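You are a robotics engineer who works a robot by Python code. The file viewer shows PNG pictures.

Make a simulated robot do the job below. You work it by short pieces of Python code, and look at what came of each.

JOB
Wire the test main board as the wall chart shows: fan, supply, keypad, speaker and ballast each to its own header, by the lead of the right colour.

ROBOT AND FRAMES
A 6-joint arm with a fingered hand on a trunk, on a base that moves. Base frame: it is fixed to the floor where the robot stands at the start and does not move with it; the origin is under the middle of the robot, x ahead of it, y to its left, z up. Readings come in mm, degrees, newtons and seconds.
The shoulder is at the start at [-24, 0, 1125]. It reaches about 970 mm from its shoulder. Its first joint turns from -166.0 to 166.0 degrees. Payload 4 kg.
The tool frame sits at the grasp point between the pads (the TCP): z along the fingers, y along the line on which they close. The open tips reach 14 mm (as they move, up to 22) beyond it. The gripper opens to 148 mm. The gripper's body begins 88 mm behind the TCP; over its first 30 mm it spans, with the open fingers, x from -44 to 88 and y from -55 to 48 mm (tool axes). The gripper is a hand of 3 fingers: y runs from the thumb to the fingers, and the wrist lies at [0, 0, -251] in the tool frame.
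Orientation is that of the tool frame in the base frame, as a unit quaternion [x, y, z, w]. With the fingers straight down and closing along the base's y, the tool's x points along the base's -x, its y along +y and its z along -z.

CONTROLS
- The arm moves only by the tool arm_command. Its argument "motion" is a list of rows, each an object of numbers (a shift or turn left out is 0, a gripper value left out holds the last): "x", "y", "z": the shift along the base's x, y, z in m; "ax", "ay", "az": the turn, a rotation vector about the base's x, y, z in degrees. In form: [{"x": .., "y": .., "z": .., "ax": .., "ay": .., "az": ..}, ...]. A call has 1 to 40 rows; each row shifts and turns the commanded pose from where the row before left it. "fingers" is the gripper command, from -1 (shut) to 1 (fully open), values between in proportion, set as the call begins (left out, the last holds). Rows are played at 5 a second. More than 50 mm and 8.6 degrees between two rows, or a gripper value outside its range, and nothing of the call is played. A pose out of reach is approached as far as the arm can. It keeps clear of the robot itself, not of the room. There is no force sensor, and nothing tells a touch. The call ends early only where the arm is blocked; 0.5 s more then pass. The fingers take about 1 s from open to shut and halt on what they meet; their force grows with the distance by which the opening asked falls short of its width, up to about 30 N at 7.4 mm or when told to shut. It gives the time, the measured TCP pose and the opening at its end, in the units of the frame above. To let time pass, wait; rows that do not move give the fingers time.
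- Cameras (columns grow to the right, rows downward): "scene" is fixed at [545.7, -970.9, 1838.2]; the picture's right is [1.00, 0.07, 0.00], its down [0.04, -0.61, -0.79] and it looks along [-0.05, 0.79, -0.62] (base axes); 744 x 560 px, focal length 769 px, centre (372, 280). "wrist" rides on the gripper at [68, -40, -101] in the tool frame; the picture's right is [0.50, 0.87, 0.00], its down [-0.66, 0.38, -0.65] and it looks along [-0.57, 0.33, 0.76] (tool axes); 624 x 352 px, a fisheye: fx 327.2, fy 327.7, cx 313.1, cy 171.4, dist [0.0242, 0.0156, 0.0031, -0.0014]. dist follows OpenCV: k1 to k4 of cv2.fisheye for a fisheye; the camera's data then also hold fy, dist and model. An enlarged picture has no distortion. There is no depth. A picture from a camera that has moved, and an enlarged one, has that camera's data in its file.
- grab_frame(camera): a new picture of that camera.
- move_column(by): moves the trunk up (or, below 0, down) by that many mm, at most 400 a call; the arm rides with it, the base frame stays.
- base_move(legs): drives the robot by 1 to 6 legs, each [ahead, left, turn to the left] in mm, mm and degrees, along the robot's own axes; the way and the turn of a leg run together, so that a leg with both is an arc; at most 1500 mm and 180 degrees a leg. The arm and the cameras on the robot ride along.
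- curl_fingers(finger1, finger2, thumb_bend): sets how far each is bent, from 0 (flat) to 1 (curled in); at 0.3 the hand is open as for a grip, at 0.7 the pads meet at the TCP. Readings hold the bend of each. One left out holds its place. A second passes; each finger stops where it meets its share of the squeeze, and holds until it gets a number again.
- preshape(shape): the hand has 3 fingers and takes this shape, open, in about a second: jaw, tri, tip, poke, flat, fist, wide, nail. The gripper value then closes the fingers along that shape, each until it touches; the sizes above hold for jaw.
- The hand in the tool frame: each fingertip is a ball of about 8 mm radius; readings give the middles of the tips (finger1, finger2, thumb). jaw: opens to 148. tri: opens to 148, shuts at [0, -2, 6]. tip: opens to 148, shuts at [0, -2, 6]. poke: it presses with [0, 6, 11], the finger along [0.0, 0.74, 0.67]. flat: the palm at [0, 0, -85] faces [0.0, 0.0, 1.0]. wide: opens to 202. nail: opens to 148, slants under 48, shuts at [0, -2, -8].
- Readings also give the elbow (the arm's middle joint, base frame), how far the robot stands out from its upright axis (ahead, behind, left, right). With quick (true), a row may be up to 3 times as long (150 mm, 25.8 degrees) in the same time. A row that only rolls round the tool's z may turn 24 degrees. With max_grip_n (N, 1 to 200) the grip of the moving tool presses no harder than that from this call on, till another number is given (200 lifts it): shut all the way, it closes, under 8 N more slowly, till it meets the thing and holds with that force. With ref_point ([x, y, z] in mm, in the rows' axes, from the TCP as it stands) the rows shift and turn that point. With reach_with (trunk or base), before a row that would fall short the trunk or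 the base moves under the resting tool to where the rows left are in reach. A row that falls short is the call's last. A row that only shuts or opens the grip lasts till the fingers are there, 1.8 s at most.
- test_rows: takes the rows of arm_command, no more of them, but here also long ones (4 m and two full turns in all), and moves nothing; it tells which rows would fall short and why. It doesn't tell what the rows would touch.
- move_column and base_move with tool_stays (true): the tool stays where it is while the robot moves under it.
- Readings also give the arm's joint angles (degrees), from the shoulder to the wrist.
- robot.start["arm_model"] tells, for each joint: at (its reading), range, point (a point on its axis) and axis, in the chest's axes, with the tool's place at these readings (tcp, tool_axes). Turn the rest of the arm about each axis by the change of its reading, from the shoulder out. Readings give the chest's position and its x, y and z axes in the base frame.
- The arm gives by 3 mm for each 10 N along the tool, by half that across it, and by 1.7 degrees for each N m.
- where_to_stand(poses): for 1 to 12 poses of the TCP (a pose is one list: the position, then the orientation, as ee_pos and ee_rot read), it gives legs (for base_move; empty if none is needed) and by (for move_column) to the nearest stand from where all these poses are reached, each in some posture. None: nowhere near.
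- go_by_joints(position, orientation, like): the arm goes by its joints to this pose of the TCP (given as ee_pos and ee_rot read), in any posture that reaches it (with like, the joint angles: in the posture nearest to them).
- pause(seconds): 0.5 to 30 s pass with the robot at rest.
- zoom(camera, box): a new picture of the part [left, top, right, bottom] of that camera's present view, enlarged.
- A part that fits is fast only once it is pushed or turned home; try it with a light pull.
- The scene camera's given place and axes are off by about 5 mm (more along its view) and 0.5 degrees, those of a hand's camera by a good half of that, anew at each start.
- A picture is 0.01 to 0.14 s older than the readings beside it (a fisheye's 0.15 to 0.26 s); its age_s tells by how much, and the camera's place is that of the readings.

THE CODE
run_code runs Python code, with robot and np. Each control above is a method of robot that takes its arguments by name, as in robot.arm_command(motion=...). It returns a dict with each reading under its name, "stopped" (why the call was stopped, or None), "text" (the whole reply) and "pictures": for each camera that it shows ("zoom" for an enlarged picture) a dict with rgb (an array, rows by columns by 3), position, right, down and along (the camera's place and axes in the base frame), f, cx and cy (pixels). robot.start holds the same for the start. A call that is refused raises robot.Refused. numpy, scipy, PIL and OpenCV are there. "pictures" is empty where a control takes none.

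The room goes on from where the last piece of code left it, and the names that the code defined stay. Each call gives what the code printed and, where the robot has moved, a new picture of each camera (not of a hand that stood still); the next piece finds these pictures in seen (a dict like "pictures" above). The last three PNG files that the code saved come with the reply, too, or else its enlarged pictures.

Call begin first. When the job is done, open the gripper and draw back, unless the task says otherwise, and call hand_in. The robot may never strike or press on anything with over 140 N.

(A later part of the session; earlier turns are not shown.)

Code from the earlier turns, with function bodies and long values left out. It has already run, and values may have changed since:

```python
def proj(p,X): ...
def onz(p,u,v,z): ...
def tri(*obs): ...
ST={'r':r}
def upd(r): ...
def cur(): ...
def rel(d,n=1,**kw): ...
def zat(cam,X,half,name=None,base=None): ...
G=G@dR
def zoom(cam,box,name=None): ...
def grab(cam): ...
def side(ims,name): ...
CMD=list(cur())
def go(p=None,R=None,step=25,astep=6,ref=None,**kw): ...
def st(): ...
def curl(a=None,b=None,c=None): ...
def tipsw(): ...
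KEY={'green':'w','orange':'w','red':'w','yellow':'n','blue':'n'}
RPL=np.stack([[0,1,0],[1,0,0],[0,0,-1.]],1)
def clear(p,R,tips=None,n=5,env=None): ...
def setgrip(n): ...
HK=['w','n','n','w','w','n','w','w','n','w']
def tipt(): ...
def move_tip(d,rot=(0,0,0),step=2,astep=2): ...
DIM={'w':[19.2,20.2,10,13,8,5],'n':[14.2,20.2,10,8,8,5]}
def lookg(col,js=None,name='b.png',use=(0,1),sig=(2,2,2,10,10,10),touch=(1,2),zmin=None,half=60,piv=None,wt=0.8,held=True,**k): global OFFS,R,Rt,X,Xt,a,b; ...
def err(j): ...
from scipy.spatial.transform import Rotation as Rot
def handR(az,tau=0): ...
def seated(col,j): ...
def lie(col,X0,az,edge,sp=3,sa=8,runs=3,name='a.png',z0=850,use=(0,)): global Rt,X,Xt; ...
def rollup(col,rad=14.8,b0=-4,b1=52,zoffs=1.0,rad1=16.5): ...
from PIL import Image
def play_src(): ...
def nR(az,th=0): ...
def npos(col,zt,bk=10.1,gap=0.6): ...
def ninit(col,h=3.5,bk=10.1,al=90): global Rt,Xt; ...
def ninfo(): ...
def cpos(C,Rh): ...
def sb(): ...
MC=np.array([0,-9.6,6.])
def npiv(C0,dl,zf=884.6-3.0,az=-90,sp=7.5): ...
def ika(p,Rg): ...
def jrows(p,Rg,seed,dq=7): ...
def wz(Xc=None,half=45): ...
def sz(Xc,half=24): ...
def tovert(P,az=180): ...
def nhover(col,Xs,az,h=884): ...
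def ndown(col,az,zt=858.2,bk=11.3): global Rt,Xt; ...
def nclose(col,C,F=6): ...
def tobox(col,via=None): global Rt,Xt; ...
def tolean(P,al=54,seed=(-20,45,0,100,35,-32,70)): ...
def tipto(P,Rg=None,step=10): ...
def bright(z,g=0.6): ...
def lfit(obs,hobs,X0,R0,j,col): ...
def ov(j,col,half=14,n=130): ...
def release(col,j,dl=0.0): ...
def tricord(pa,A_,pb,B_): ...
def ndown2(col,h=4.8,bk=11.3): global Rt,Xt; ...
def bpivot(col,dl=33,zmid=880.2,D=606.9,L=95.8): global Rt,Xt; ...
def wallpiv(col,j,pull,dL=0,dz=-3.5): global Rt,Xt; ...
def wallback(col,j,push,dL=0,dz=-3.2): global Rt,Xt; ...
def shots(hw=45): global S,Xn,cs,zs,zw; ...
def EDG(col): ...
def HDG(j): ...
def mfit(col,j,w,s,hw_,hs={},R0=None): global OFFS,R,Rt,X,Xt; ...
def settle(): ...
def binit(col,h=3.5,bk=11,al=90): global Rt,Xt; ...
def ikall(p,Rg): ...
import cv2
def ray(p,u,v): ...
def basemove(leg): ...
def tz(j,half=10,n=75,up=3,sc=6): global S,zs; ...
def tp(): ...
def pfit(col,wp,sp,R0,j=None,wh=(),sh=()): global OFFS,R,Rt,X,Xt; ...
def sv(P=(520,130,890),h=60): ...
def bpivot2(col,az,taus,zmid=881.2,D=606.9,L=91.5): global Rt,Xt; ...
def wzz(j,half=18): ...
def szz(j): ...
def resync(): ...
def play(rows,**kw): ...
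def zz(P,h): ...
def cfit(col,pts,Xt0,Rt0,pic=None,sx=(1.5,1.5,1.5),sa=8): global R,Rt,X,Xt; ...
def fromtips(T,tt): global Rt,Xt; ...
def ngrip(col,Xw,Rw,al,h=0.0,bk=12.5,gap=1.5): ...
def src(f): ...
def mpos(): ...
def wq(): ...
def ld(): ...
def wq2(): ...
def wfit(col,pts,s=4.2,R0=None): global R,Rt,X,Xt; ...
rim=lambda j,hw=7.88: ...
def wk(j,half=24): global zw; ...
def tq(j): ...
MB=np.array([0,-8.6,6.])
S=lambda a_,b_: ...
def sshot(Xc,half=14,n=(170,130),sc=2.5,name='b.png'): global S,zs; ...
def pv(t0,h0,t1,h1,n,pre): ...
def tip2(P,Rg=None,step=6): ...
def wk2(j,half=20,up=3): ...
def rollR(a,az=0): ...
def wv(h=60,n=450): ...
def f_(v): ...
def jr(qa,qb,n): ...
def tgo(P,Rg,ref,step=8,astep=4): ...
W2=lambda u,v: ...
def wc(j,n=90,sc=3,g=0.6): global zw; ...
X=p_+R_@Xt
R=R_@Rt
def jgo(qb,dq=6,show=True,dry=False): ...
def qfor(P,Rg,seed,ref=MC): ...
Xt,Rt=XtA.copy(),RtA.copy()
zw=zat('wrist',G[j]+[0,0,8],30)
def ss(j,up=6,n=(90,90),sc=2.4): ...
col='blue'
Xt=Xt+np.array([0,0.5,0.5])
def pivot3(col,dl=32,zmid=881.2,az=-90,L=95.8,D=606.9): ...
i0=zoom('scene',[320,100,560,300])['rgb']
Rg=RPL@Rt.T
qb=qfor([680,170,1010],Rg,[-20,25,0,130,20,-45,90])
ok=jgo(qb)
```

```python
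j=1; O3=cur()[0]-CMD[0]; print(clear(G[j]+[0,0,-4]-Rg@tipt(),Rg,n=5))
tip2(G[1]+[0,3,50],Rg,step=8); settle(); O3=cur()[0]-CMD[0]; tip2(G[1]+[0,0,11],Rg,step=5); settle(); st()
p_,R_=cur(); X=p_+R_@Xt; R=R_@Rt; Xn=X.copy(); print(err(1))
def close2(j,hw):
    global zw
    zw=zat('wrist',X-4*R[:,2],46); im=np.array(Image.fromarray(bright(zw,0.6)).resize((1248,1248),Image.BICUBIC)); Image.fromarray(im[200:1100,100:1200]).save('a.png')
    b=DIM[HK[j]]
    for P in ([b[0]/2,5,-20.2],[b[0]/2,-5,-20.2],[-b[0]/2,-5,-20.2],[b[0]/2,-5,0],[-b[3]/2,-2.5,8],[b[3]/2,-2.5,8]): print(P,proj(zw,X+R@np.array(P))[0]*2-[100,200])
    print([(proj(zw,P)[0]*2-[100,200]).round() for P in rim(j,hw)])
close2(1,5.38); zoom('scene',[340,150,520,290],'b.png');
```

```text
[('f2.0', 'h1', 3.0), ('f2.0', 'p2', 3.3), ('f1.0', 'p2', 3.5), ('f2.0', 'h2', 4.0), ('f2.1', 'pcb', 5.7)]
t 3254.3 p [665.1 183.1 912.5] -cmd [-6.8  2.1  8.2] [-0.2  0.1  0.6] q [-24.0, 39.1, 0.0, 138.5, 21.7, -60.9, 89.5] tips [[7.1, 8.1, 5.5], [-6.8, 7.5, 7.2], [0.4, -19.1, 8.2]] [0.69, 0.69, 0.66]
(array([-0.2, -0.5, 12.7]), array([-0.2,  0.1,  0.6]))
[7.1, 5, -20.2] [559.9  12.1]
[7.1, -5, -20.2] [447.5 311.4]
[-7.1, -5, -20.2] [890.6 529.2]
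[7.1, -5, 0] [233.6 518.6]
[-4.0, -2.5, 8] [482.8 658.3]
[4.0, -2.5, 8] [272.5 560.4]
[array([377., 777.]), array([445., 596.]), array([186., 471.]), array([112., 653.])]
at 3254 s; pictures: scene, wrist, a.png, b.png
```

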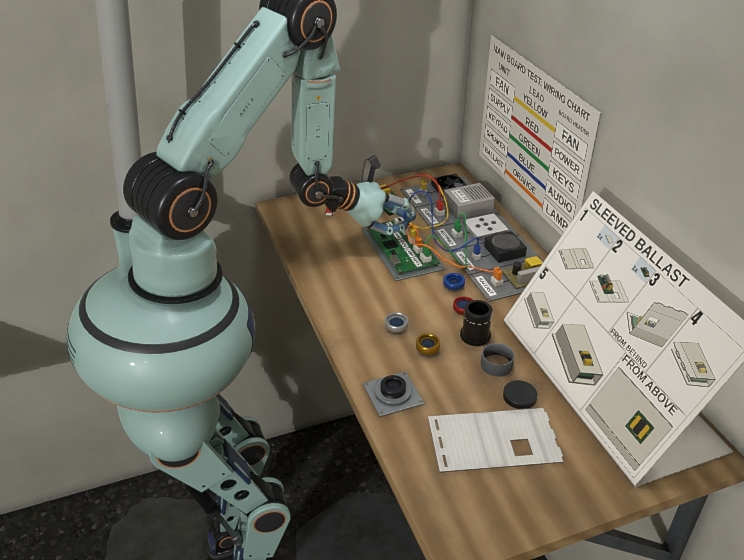

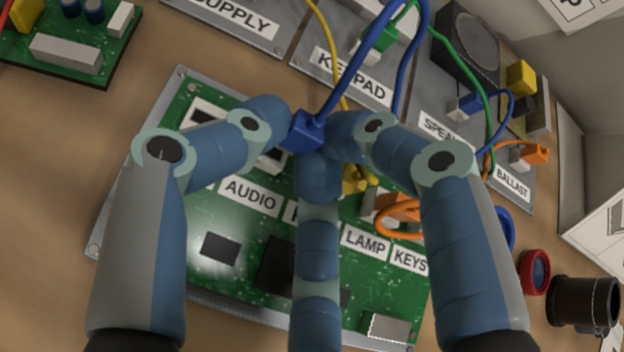

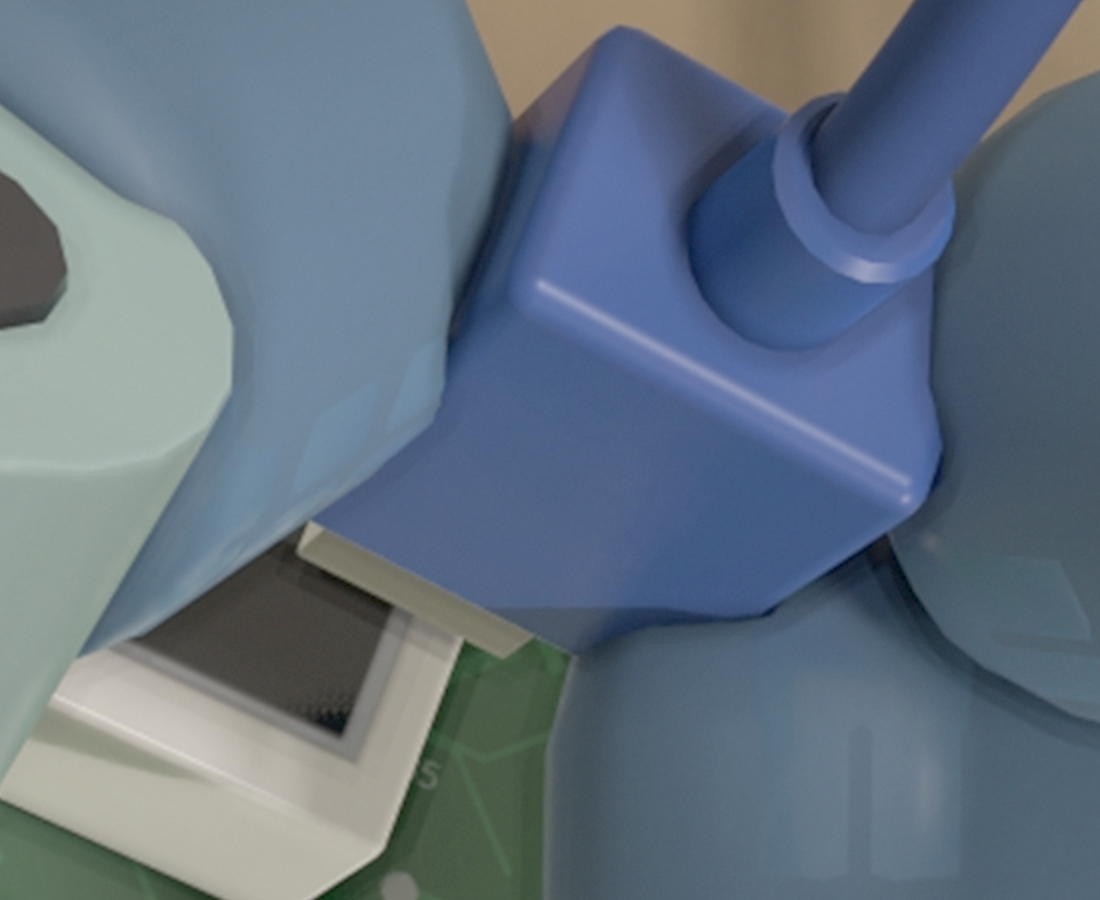

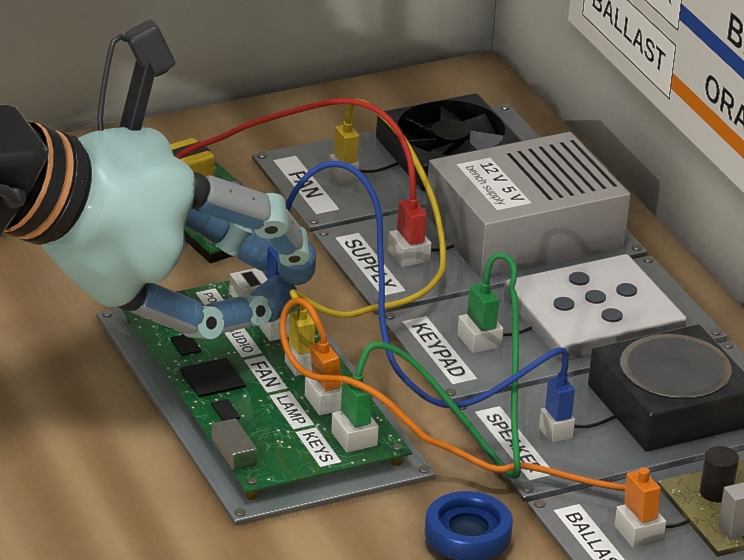

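```python
pfit('blue',[([7.1,5,-20.2],W2(615,6)),([7.1,-5,-20.2],W2(500,298)),([-7.1,-5,-20.2],W2(932,517)),([-4,-2.5,8],W2(503,661)),([4,-2.5,8],W2(294,555))],[],R.copy(),j=1,wh=[([-3.85,-5.38,0],W2(357,762))])
```

```text
res [-0.3 -0.1  0.2 -0.3  0.1  0.4 -0.2 -0.3  0.2  0.3  0.1  0.1] cam [-0.3 -0.8  0.2  0.   0.   0. ]
X [672.6 188.8 897.6] tips [[-15.0, 1.3, -18.4], [-14.7, -4.5, -5.7], [12.1, -0.9, -11.2]] alpha 58.9
err (array([-0.1, -2.1, 12.1]), array([ 0.9,  1.5, -0.2]))
at 3254 s; pictures: none, as the robot has not moved
```

```python
move_tip([0.1,2.0,-6],rot=(-0.9,-1.5,0.3),step=3); settle(); ld(); ims=[cv2.resize(wc(1,110),(440,440))]
move_tip([0,0,-3.5]); settle(); ld(); ims.append(cv2.resize(wc(1,110),(440,440)))
move_tip([0,0,-1.8]); settle(); ld(); ims.append(cv2.resize(wc(1,110),(440,440))); p_,R_=cur(); print((p_+R_@tipt()-G[1]).round(1))
side(ims,'a.png')
```

```text
[-7.7  0.9  7.1] [[672.4, 176.4, 908.7], [666.7, 176.8, 895.9], [670.3, 203.6, 901.5]] [[7.1, 8.1, 5.5], [-6.8, 7.5, 7.2], [0.4, -19.1, 8.2]]
[-8.5  2.   6.7] [[671.6, 177.5, 904.8], [665.9, 177.9, 892.0], [669.5, 204.6, 897.6]] [[7.1, 8.1, 5.5], [-6.8, 7.5, 7.2], [0.4, -19.1, 8.2]]
[-7.9  1.5  7.4] [[672.2, 177.0, 903.7], [666.5, 177.4, 890.9], [670.1, 204.1, 896.5]] [[7.1, 8.1, 5.5], [-6.8, 7.5, 7.2], [0.4, -19.1, 8.2]]
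[-1.4  1.  -0.1]
at 3258 s; pictures: scene, wrist, a.png
```

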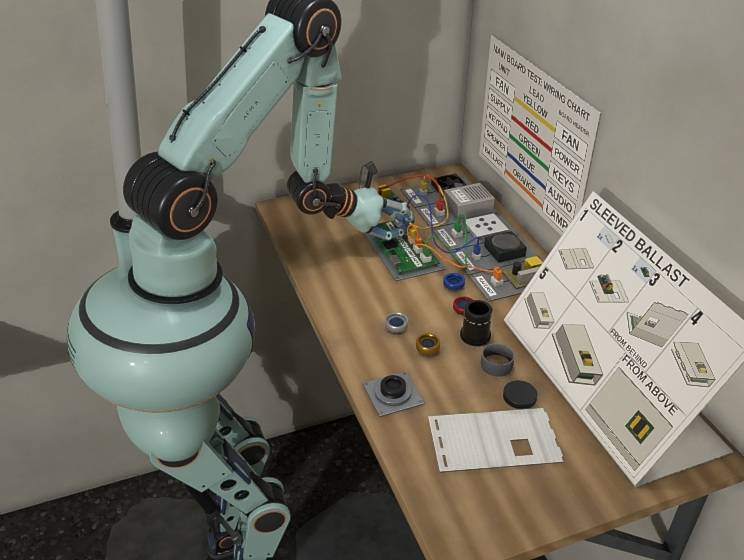

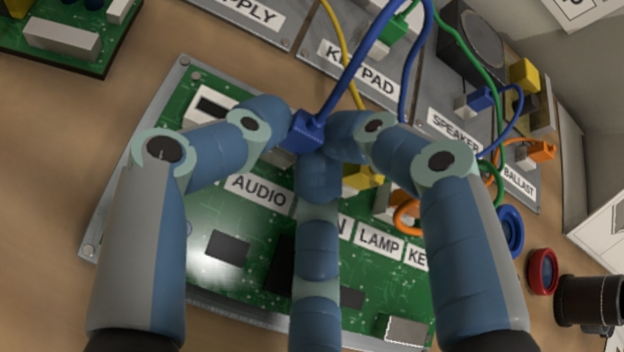

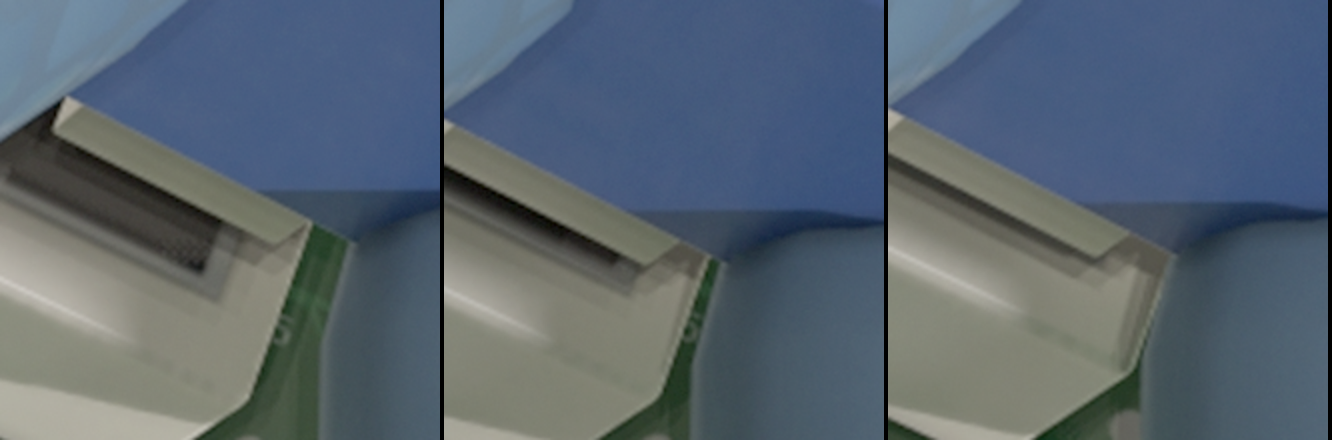

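```python
move_tip([1.0,1.0,0.4]); settle(); ld(); ims=[cv2.resize(wc(1,110),(440,440))]
move_tip([0,0,-1.6]); settle(); ld(); ims.append(cv2.resize(wc(1,110),(440,440))); p_,R_=cur(); print((p_+R_@tipt()-G[1]).round(1))
side(ims,'a.png')
```

```text
[-7.2  0.6  7.5] [[673.9, 177.1, 904.2], [668.2, 177.5, 891.4], [671.8, 204.2, 897.0]] [[7.1, 8.1, 5.5], [-6.8, 7.5, 7.2], [0.4, -19.1, 8.2]]
[-7.1  0.7  7.4] [[674.0, 177.2, 902.5], [668.3, 177.6, 889.7], [671.9, 204.4, 895.3]] [[7.1, 8.1, 5.5], [-6.8, 7.5, 7.2], [0.4, -19.1, 8.2]]
[ 0.3  1.3 -1.3]
at 3260 s; pictures: scene, wrist, a.png
```

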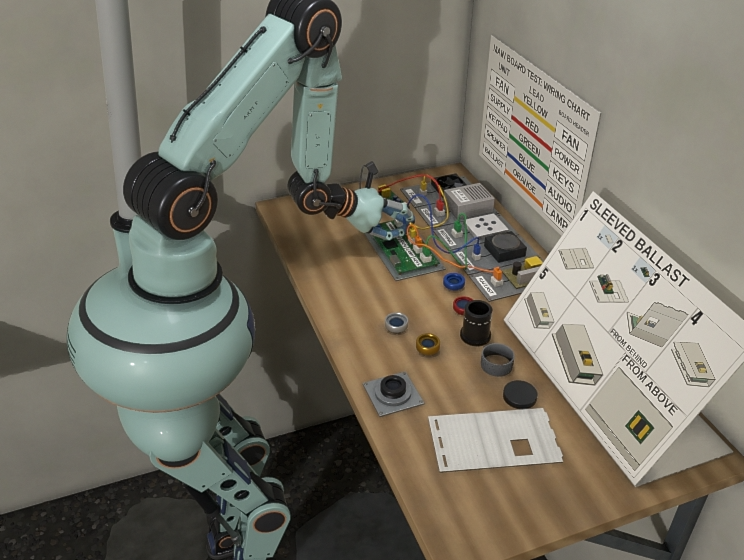

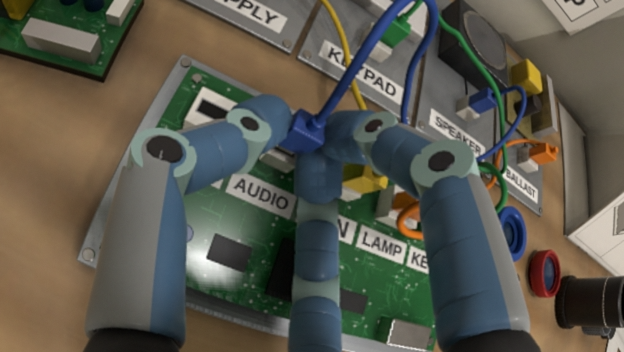

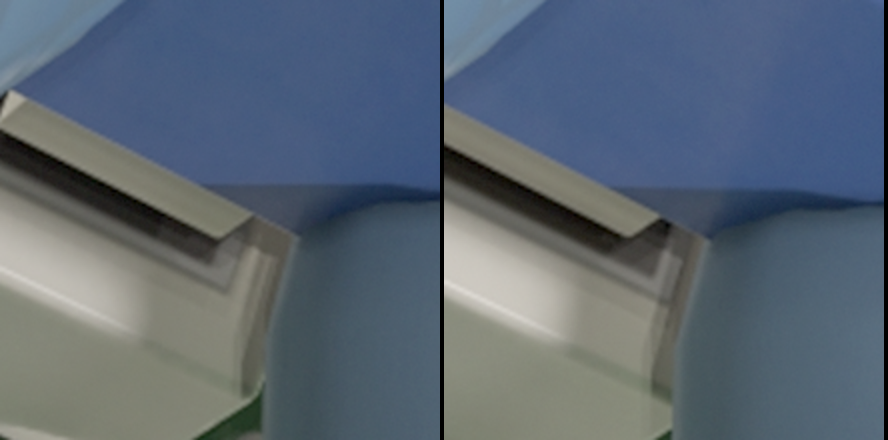

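```python
ims=[]
for d_ in ([-0.1,-0.7,-0.6],[0,0,-1.5],[0,0,-1.5]):
    move_tip(d_); settle(); ld(); ims.append(cv2.resize(wc(1,110),(440,440))); p_,R_=cur(); print((p_+R_@tipt()-G[1]).round(1))
side(ims,'a.png'); Image.fromarray(tq(1)).save('b.png')
```

```text
[-7.3  1.   8.3] [[673.7, 176.8, 902.8], [668.0, 177.2, 890.0], [671.6, 204.0, 895.6]] [[7.1, 8.1, 5.5], [-6.8, 7.5, 7.2], [0.4, -19.1, 8.2]]
[-0.   0.9 -1. ]
[-8.1  0.4  8.3] [[672.8, 176.2, 901.3], [667.2, 176.6, 888.5], [670.8, 203.4, 894.2]] [[7.1, 8.1, 5.5], [-6.8, 7.5, 7.2], [0.4, -19.1, 8.2]]
[-0.7  0.3 -2.5]
[-7.3  1.6  8.1] [[674.2, 177.8, 899.9], [668.0, 177.8, 886.8], [671.7, 204.5, 892.5]] [[7.7, 7.7, 5.8], [-6.8, 7.5, 7.2], [0.4, -19.1, 8.2]]
[ 0.1  1.4 -4.2]
at 3263 s; pictures: scene, wrist, a.png, b.png
```

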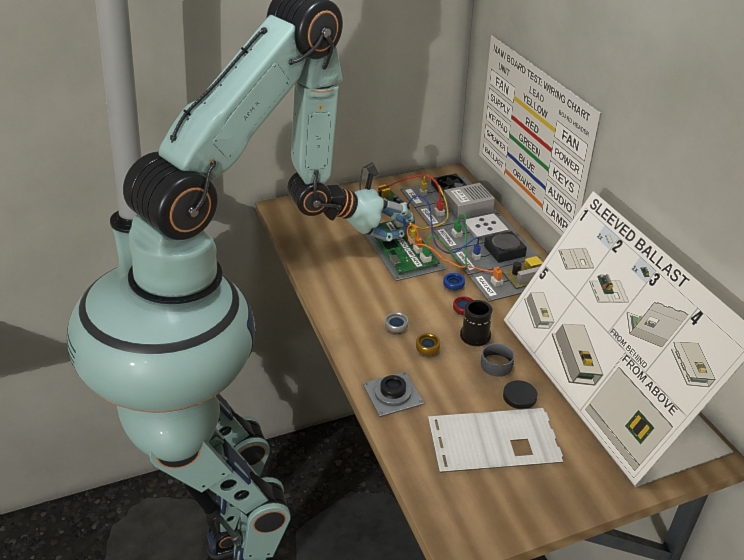

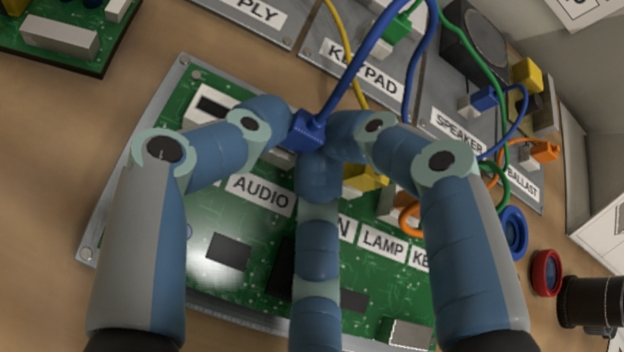

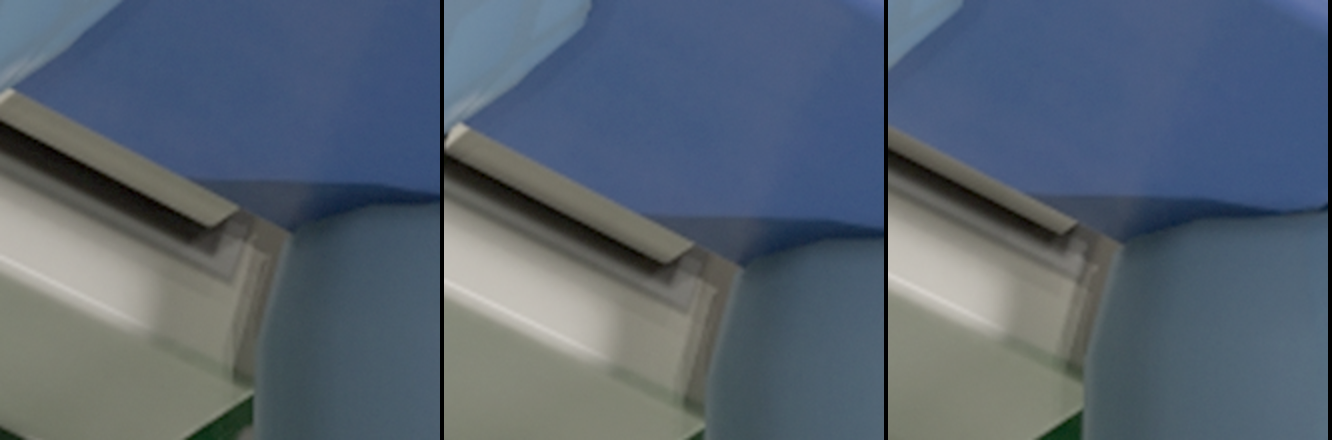

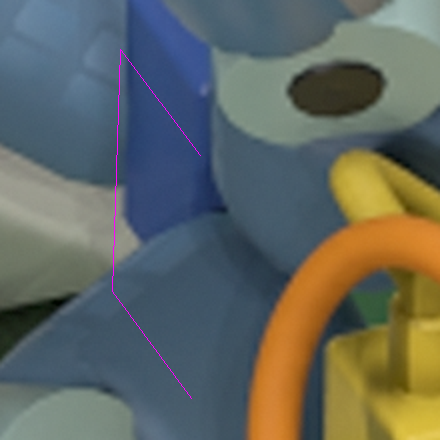

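```python
ims=[]
for d_ in ([0,0,-1.5],[0,0,-1.3],[0,0,-1.2]):
    move_tip(d_); settle(); ld(); ims.append(tq(1))
side(ims,'a.png'); Image.fromarray(wv(45,600)).save('b.png')
```

```text
[-6.6  1.9  9.4] [[675.8, 179.6, 900.5], [668.7, 178.1, 886.6], [672.4, 204.8, 892.3]] [[8.8, 6.2, 6.2], [-6.8, 7.5, 7.2], [0.4, -19.1, 8.2]]
[-7.6  0.5  9.2] [[674.8, 178.2, 899.0], [667.0, 177.1, 886.2], [671.4, 203.4, 890.8]] [[8.8, 6.2, 6.2], [-6.2, 7.1, 6.0], [0.4, -19.1, 8.2]]
[-6.9  1.3 10.1] [[675.5, 179.0, 898.7], [667.7, 177.9, 885.9], [670.8, 203.3, 889.9]] [[8.8, 6.2, 6.2], [-6.2, 7.1, 6.0], [-0.8, -18.2, 7.4]]
at 3266 s; pictures: scene, wrist, a.png, b.png
```

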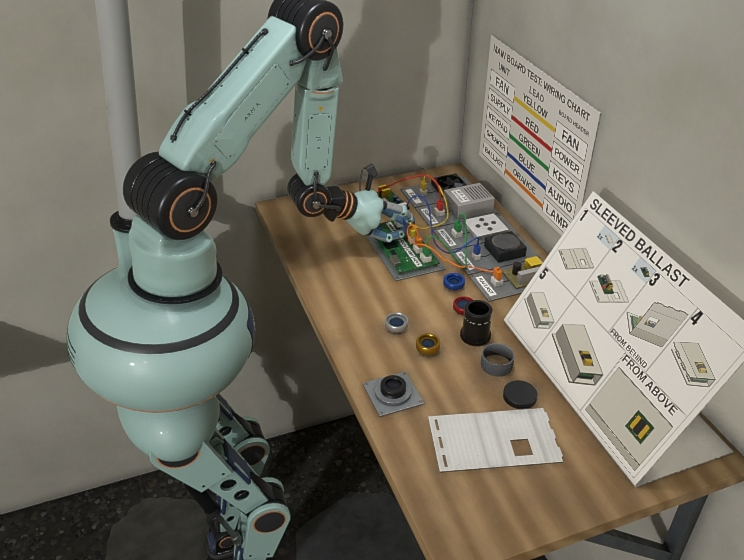

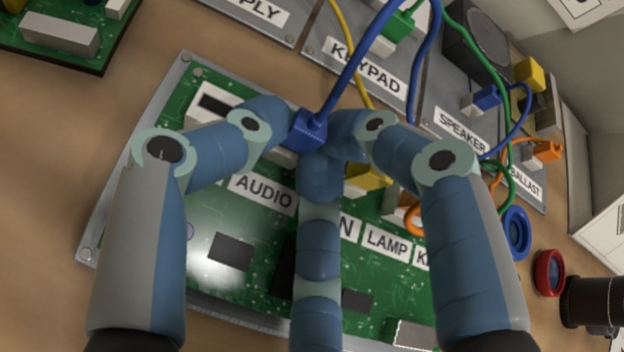

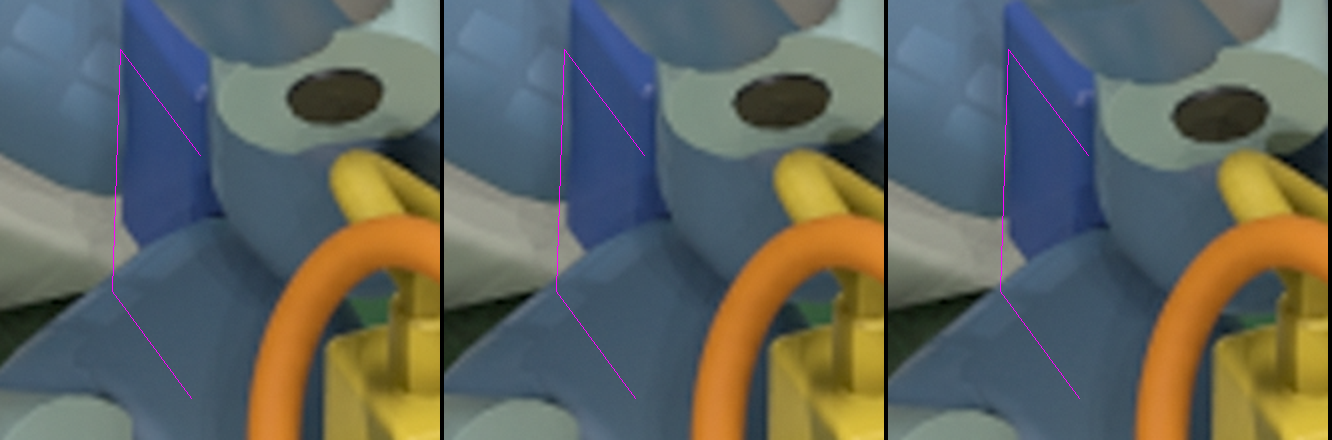

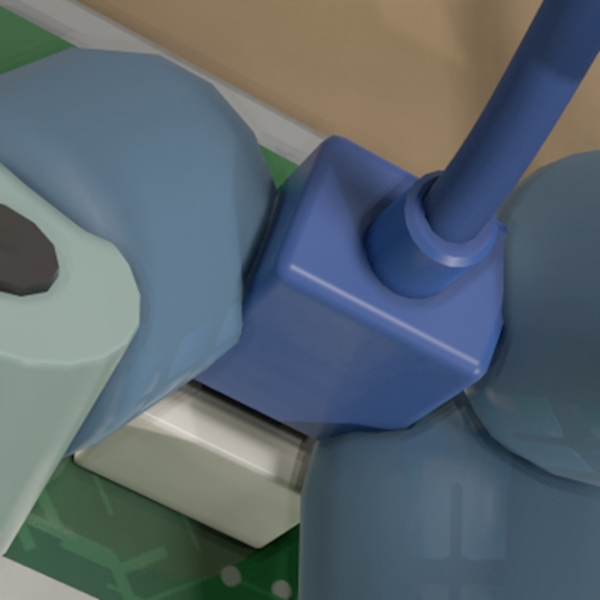

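```python
rel([0.4,-0.6,0.8]); setgrip(5); curl(0.672,0.675,0.61); settle(); ld(); ims=[tq(1)]; w0=wv(45,440)
upd(robot.pause(seconds=3)); ld(); ims.append(tq(1))
side(ims,'a.png'); side([w0,wv(45,440)],'b.png')
```

```text
[-7.6  1.2  8. ] [[676.5, 177.7, 900.0], [664.5, 177.7, 880.8], [669.8, 209.6, 889.5]] [[11.7, 6.9, 5.9], [-10.9, 6.5, 5.5], [-0.2, -25.2, 6.4]]
[-7.5  0.9  8.2] [[676.5, 177.3, 900.2], [663.7, 176.4, 880.2], [669.0, 210.2, 890.6]] [[11.7, 6.9, 5.9], [-12.1, 7.4, 5.2], [0.2, -26.2, 5.3]]
at 3272 s; pictures: scene, wrist, a.png, b.png
```

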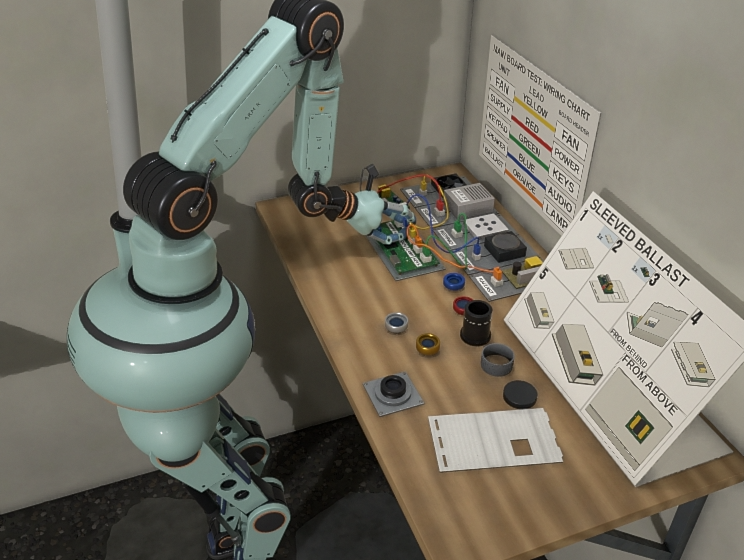

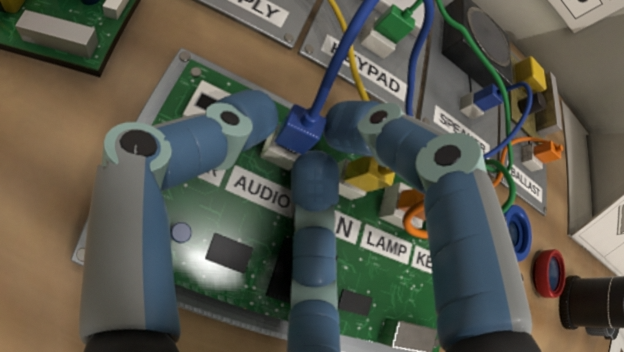

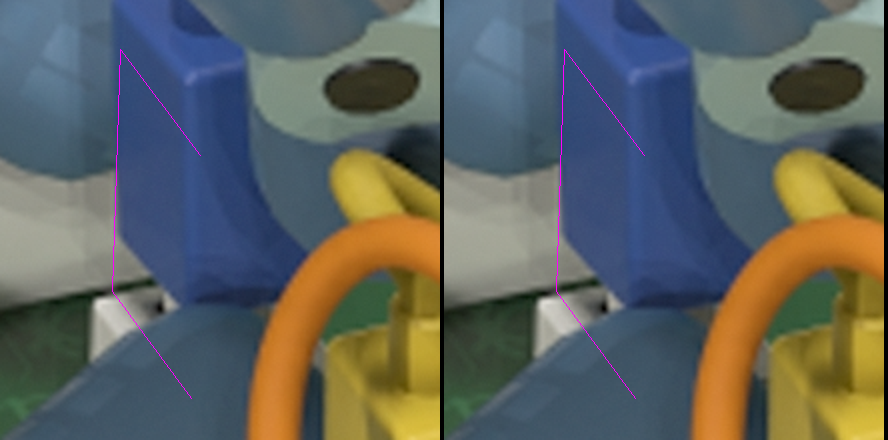

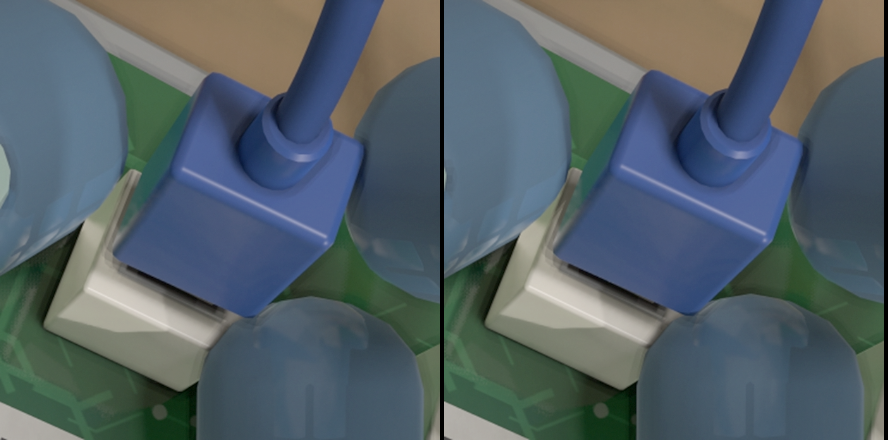

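```python
curl(0.65,None,0.595); rel([0,-1.5,0]); upd(robot.pause(seconds=2)); ld(); ims=[tq(1)]; w0=wv(45,440)
upd(robot.pause(seconds=3)); ld(); ims.append(tq(1))
side(ims,'a.png'); side([w0,wv(45,440)],'b.png')
```

```text
[-7.3  0.9  7.3] [[678.7, 173.5, 902.3], [665.2, 175.5, 879.5], [669.3, 210.8, 889.0]] [[15.2, 9.3, 6.0], [-11.2, 6.9, 6.2], [-0.3, -28.3, 5.8]]
[-7.3  0.9  7.3] [[678.7, 173.5, 902.3], [665.2, 175.5, 879.5], [669.3, 210.8, 889.0]] [[15.2, 9.3, 6.0], [-11.2, 6.9, 6.2], [-0.3, -28.3, 5.8]]
at 3278 s; pictures: scene, wrist, a.png, b.png
```

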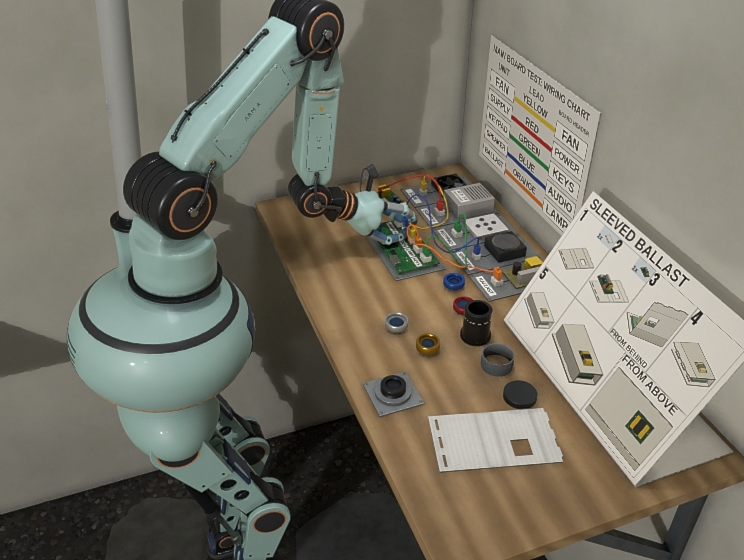

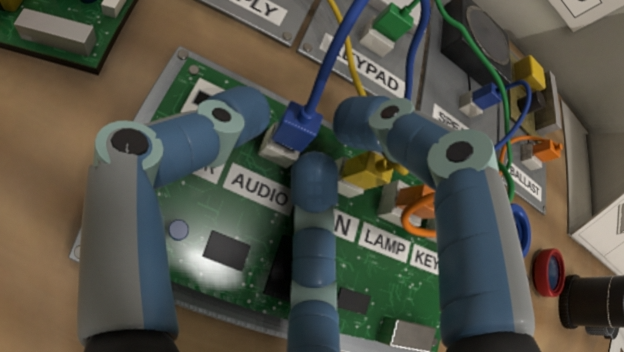

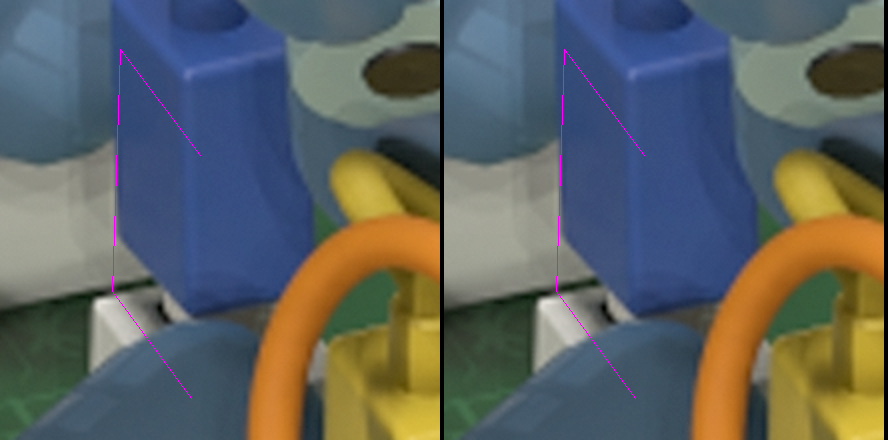

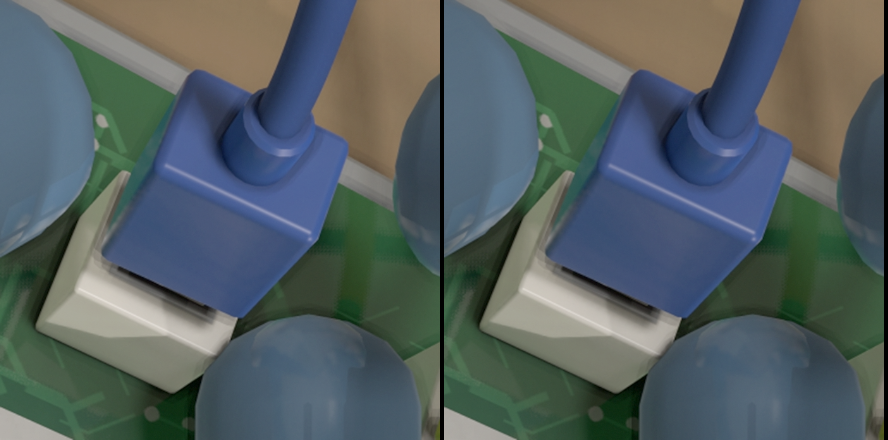

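```python
rel([-14,0,2],4); c0=CMD[0]+CMD[1]@MC
ok=tgo([c0[0]-18,c0[1]-5,c0[2]+15],handR(180,50),MC,step=5,astep=3); print(ok)
if ok: ok=tgo([626,150,950],handR(180,43),MC,step=10)
if ok: ok=tgo([625,140,1015],handR(180,42),MC,step=10)
st(); qb=qfor([600,120,1045],handR(180,0),[-10,20,0,110,0,45,100])
if ok: ok=jgo(qb); settle(); st()
go([640,170,1030],handR(225,0),ref=MB,step=15,astep=8); go([640,185,1020],handR(-90,0),ref=MB,step=15,astep=8)
setgrip(8); curl(0.70,0.70,0.55); settle(); st()
wa=grab('wrist'); sa=zoom('scene',[340,150,520,290]); side([cv2.resize(wa['rgb'],(936,528)),sa['rgb']],'a.png')
```

```text
True
t 3284.8 p [ 614.1  131.5 1028.3] -cmd [-6.9  1.1  8.8] [ 0.3 -0.1  0.5] q [-17.5, 5.6, 0.0, 144.8, 36.0, -20.7, 67.2] tips [[15.2, 9.3, 6.0], [-11.2, 6.9, 6.2], [-0.3, -28.3, 5.8]] [0.65, 0.67, 0.59]
path [[612.0, 132.0, 1027.0], [619.0, 159.0, 1022.0], [620.0, 171.0, 1021.0], [615.0, 167.0, 1024.0], [608.0, 145.0, 1034.0], [600.0, 110.0, 1051.0]]
t 3288.6 p [ 601.   109.5 1051.8] -cmd [-8.   0.3  8. ] [0.3 0.2 0.4] q [-9.2, 11.8, 0.0, 113.2, -1.4, 49.7, 99.2] tips [[15.2, 9.3, 6.0], [-11.2, 6.9, 6.2], [-0.3, -28.3, 5.8]] [0.65, 0.67, 0.59]
t 3293.8 p [ 640.3  186.9 1033.3] -cmd [-8.3  1.9  7.3] [-0.3  0.2  0.5] q [-17.7, 20.8, 0.0, 102.9, -2.5, 51.2, 18.2] tips [[8.1, 3.8, 6.4], [-6.9, 4.0, 5.9], [-0.8, -34.9, 6.1]] [0.69, 0.7, 0.55]
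at 3294 s; pictures: scene, wrist, a.png
```

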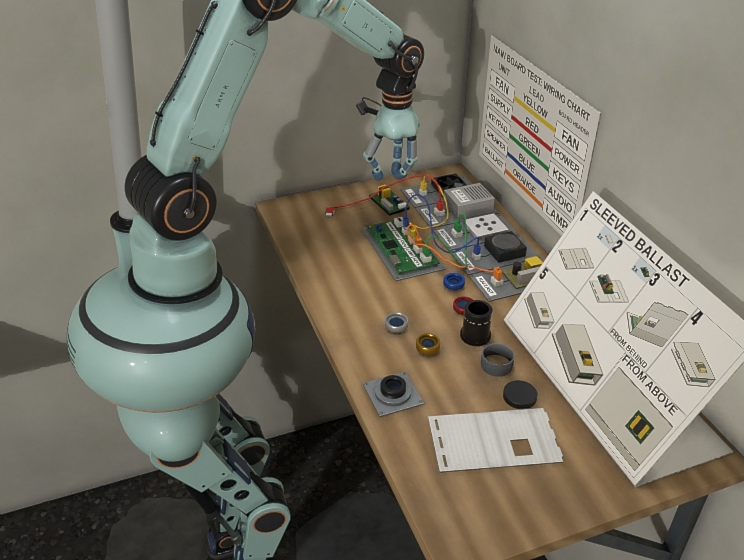

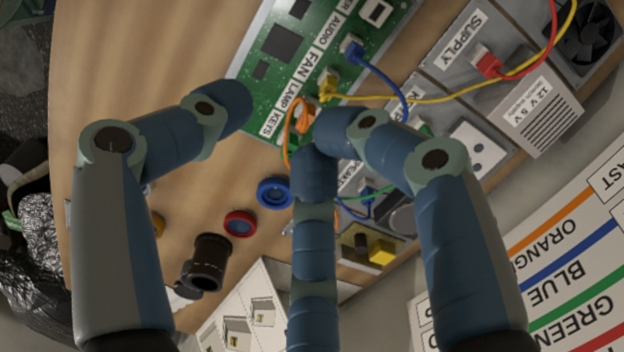

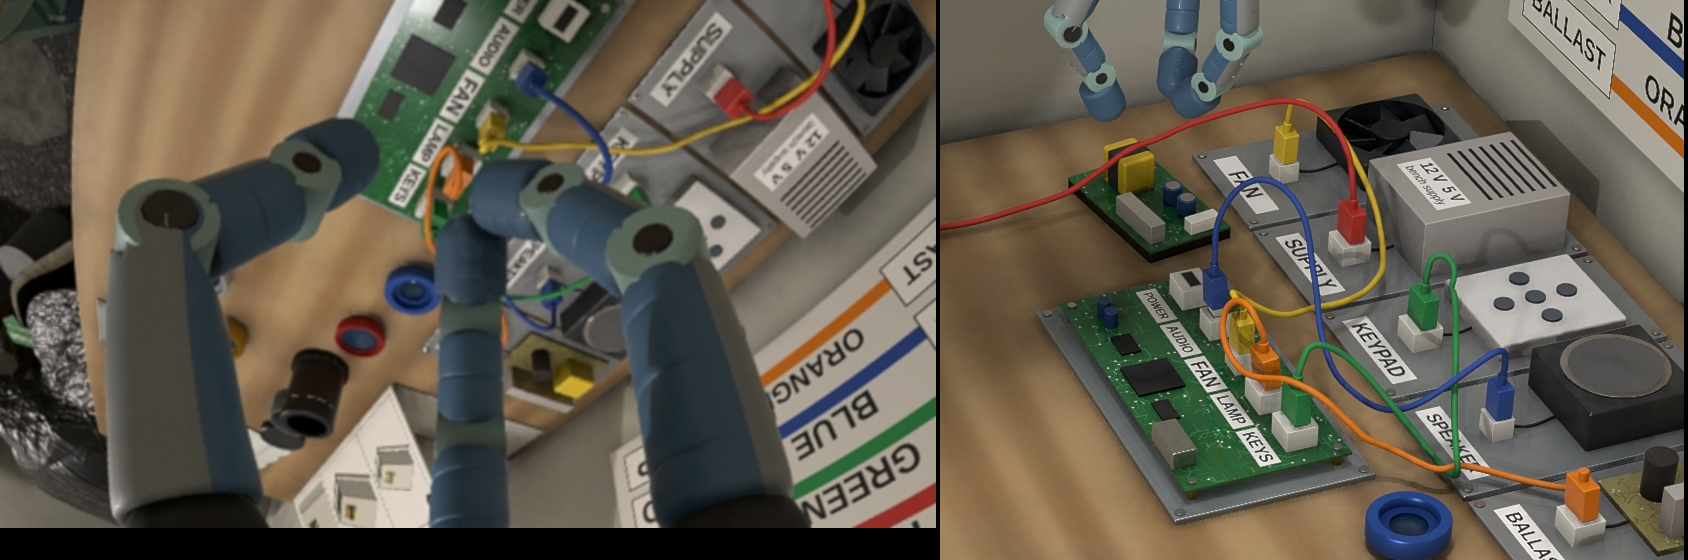

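```python
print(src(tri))
wpts=np.array([(533,82),(548,93),(565,105),(585,123),(600,142),(608,162),(607,180)])/1.5
spts=np.array([(1214,265),(1215,230),(1222,205),(1237,188),(1260,180),(1283,185),(1300,203),(1309,230),(1313,270),(1318,320),(1326,355)])-[940,0]
def dens(P,n=20): return np.vstack([np.linspace(a_,b_,n) for a_,b_ in zip(P[:-1],P[1:])])
Wd=dens(wpts)
for u in spts:
    best=None
    for z_ in np.arange(860,1000,0.5):
        P=onz(sa,u[0],u[1],z_); d_=np.linalg.norm(Wd-proj(wa,P)[0],axis=1).min()
        if best is None or d_<best[0]: best=(d_,P)
    print(u,round(best[0],1),best[1].round())
```

```text
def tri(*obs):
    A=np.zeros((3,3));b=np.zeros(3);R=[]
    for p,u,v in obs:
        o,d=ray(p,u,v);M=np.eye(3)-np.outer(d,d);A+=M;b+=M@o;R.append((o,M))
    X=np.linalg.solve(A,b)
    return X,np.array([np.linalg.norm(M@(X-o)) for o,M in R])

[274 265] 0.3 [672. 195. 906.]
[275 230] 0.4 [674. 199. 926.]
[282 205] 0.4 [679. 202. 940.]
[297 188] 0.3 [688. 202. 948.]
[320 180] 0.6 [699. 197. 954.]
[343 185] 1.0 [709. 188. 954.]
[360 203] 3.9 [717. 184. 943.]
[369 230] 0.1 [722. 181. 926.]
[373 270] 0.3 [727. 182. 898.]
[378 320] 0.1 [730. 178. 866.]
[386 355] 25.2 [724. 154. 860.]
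at 3294 s; pictures: none, as the robot has not moved
```

```python
curl(0.57,0.57,0.54); settle(); print(ST['r']['fingertips']); O3=cur()[0]-CMD[0]
Rg=handR(-90,-5)
go(np.array([676,199,985])-O3,Rg,ref=MB,step=10); go(np.array([676,197,935])-O3,Rg,ref=MB,step=6); settle(); i0=zz([685,191,925],45); O3=cur()[0]-CMD[0]
go(np.array([676.5,195,914])-O3,Rg,ref=MB,step=5); curl(0.70,0.70,0.56); settle(); ld(); O3=cur()[0]-CMD[0]
side([i0,zz([685,191,925],45)],'a.png')
Rw=Rot.from_rotvec(np.radians([-7,-1,0])).as_matrix()@RPL; Xw=G[1]+[0,0.7,4.6]
p_,R_=cur(); Xt=(Xw-p_)@R_; Rt=R_.T@Rw
lookg('blue',sig=(1,1,1,3,3,3),runs=3,held=False); print(err(1)); print(((tipsw()-X)@R).round(1))
```

```text
[[22.8, 11.8, 5.0], [-21.5, 12.6, 5.0], [-0.4, -36.6, 5.7]]
[-7.2  0.9  7.4] [[694.1, 212.0, 910.8], [693.3, 179.2, 913.5], [650.3, 195.3, 914.3]] [[17.1, 9.1, 7.6], [-15.8, 8.1, 7.9], [0.5, -34.8, 6.0]]
gfit [(213.5, 0.0, 0.0), (206.2, 0.9, 2.0), (205.8, 0.6, 1.0)] (215.2, 190.8, array([80.2, 80.4]))
plug [672.  191.4 882.2] nose [0.025, -0.162, -0.987] wid [-0.01, 0.987, -0.162] offs [ 0.5 -0.   0.2]
alpha -1.9 nx -4.2 tips in plug [[15.0, 22.9, -31.4], [-17.8, 21.7, -28.7], [-1.6, -21.1, -33.3]]
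(array([-0.1, -1. , -3. ]), array([-9.3, -1.4,  0.7]))
[[ 15.4  23.  -31. ]
 [-17.4  21.9 -28.4]
 [ -1.1 -20.9 -32.8]]
at 3304 s; pictures: scene, wrist, a.png, b.png
```

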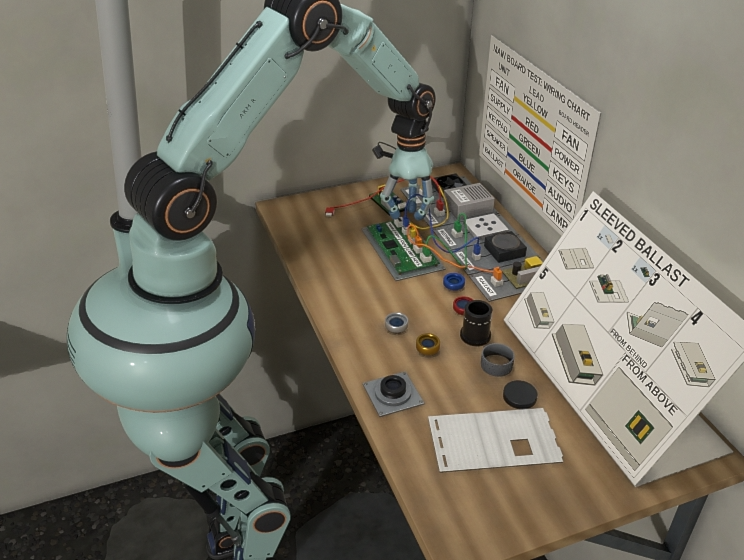

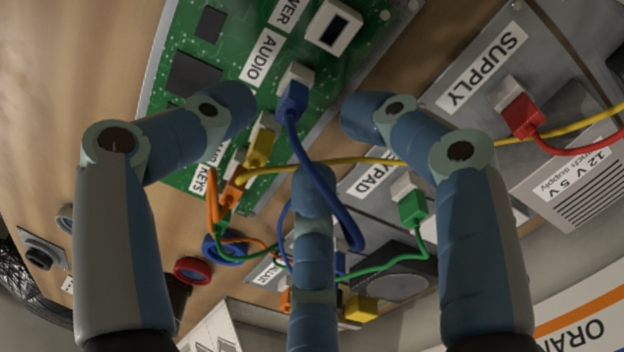

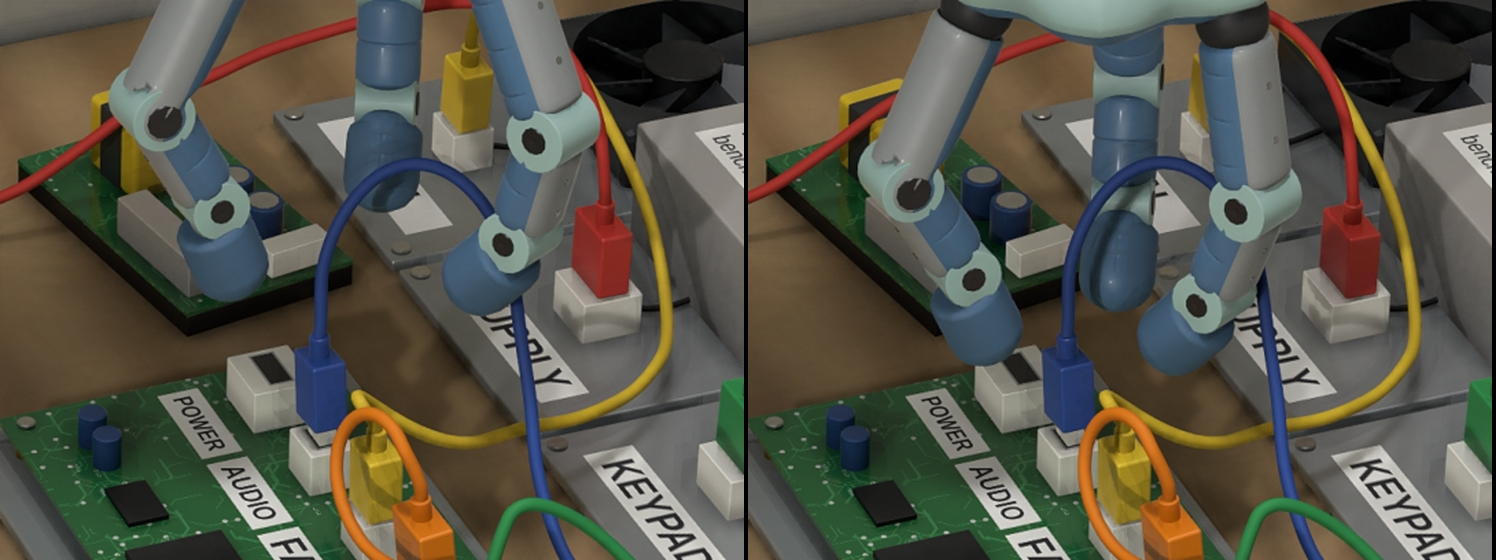

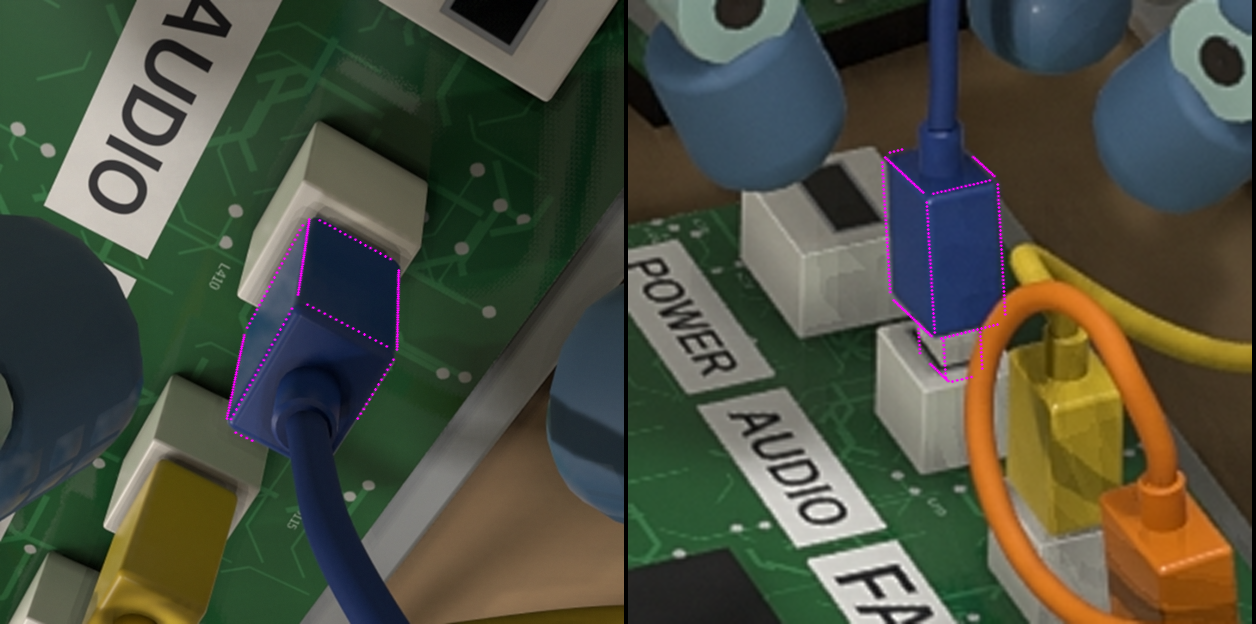

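```python
XA,RA=X.copy(),R.copy(); Cg=XA-14.3*RA[:,2]; print(Cg)
curl(0.70,0.70,None); settle(); ld()
if ST['r']['fingertips'][0][0]>10: curl(0.70,0.70,None); settle(); ld()
Rg=handR(-90,-7); O3=cur()[0]-CMD[0]
go(Cg+[3.5,0,0]-O3,Rg,ref=MB,step=3); setgrip(6); curl(None,None,0.60); settle(); ld(); print(((tipsw()-XA)@RA).round(1))
side([wv(50,560),zz(Cg,22)],'a.png')
```

```text
[671.6 193.7 896.3]
[-7.2  0.9  7.4] [[689.8, 203.2, 913.2], [690.1, 188.1, 915.3], [650.3, 195.3, 914.2]] [[8.2, 4.8, 6.1], [-7.1, 4.9, 5.3], [0.5, -34.8, 6.0]]
[-7.  -0.6  7.2] [[688.6, 200.4, 894.9], [688.9, 185.3, 897.6], [658.2, 191.9, 896.6]] [[8.2, 4.8, 6.1], [-7.1, 4.9, 5.3], [-0.3, -25.7, 5.7]]
[[  6.7  17.1 -13.5]
 [ -8.7  17.2 -13.8]
 [ -1.8 -13.4 -14.7]]
at 3309 s; pictures: scene, wrist, a.png
```

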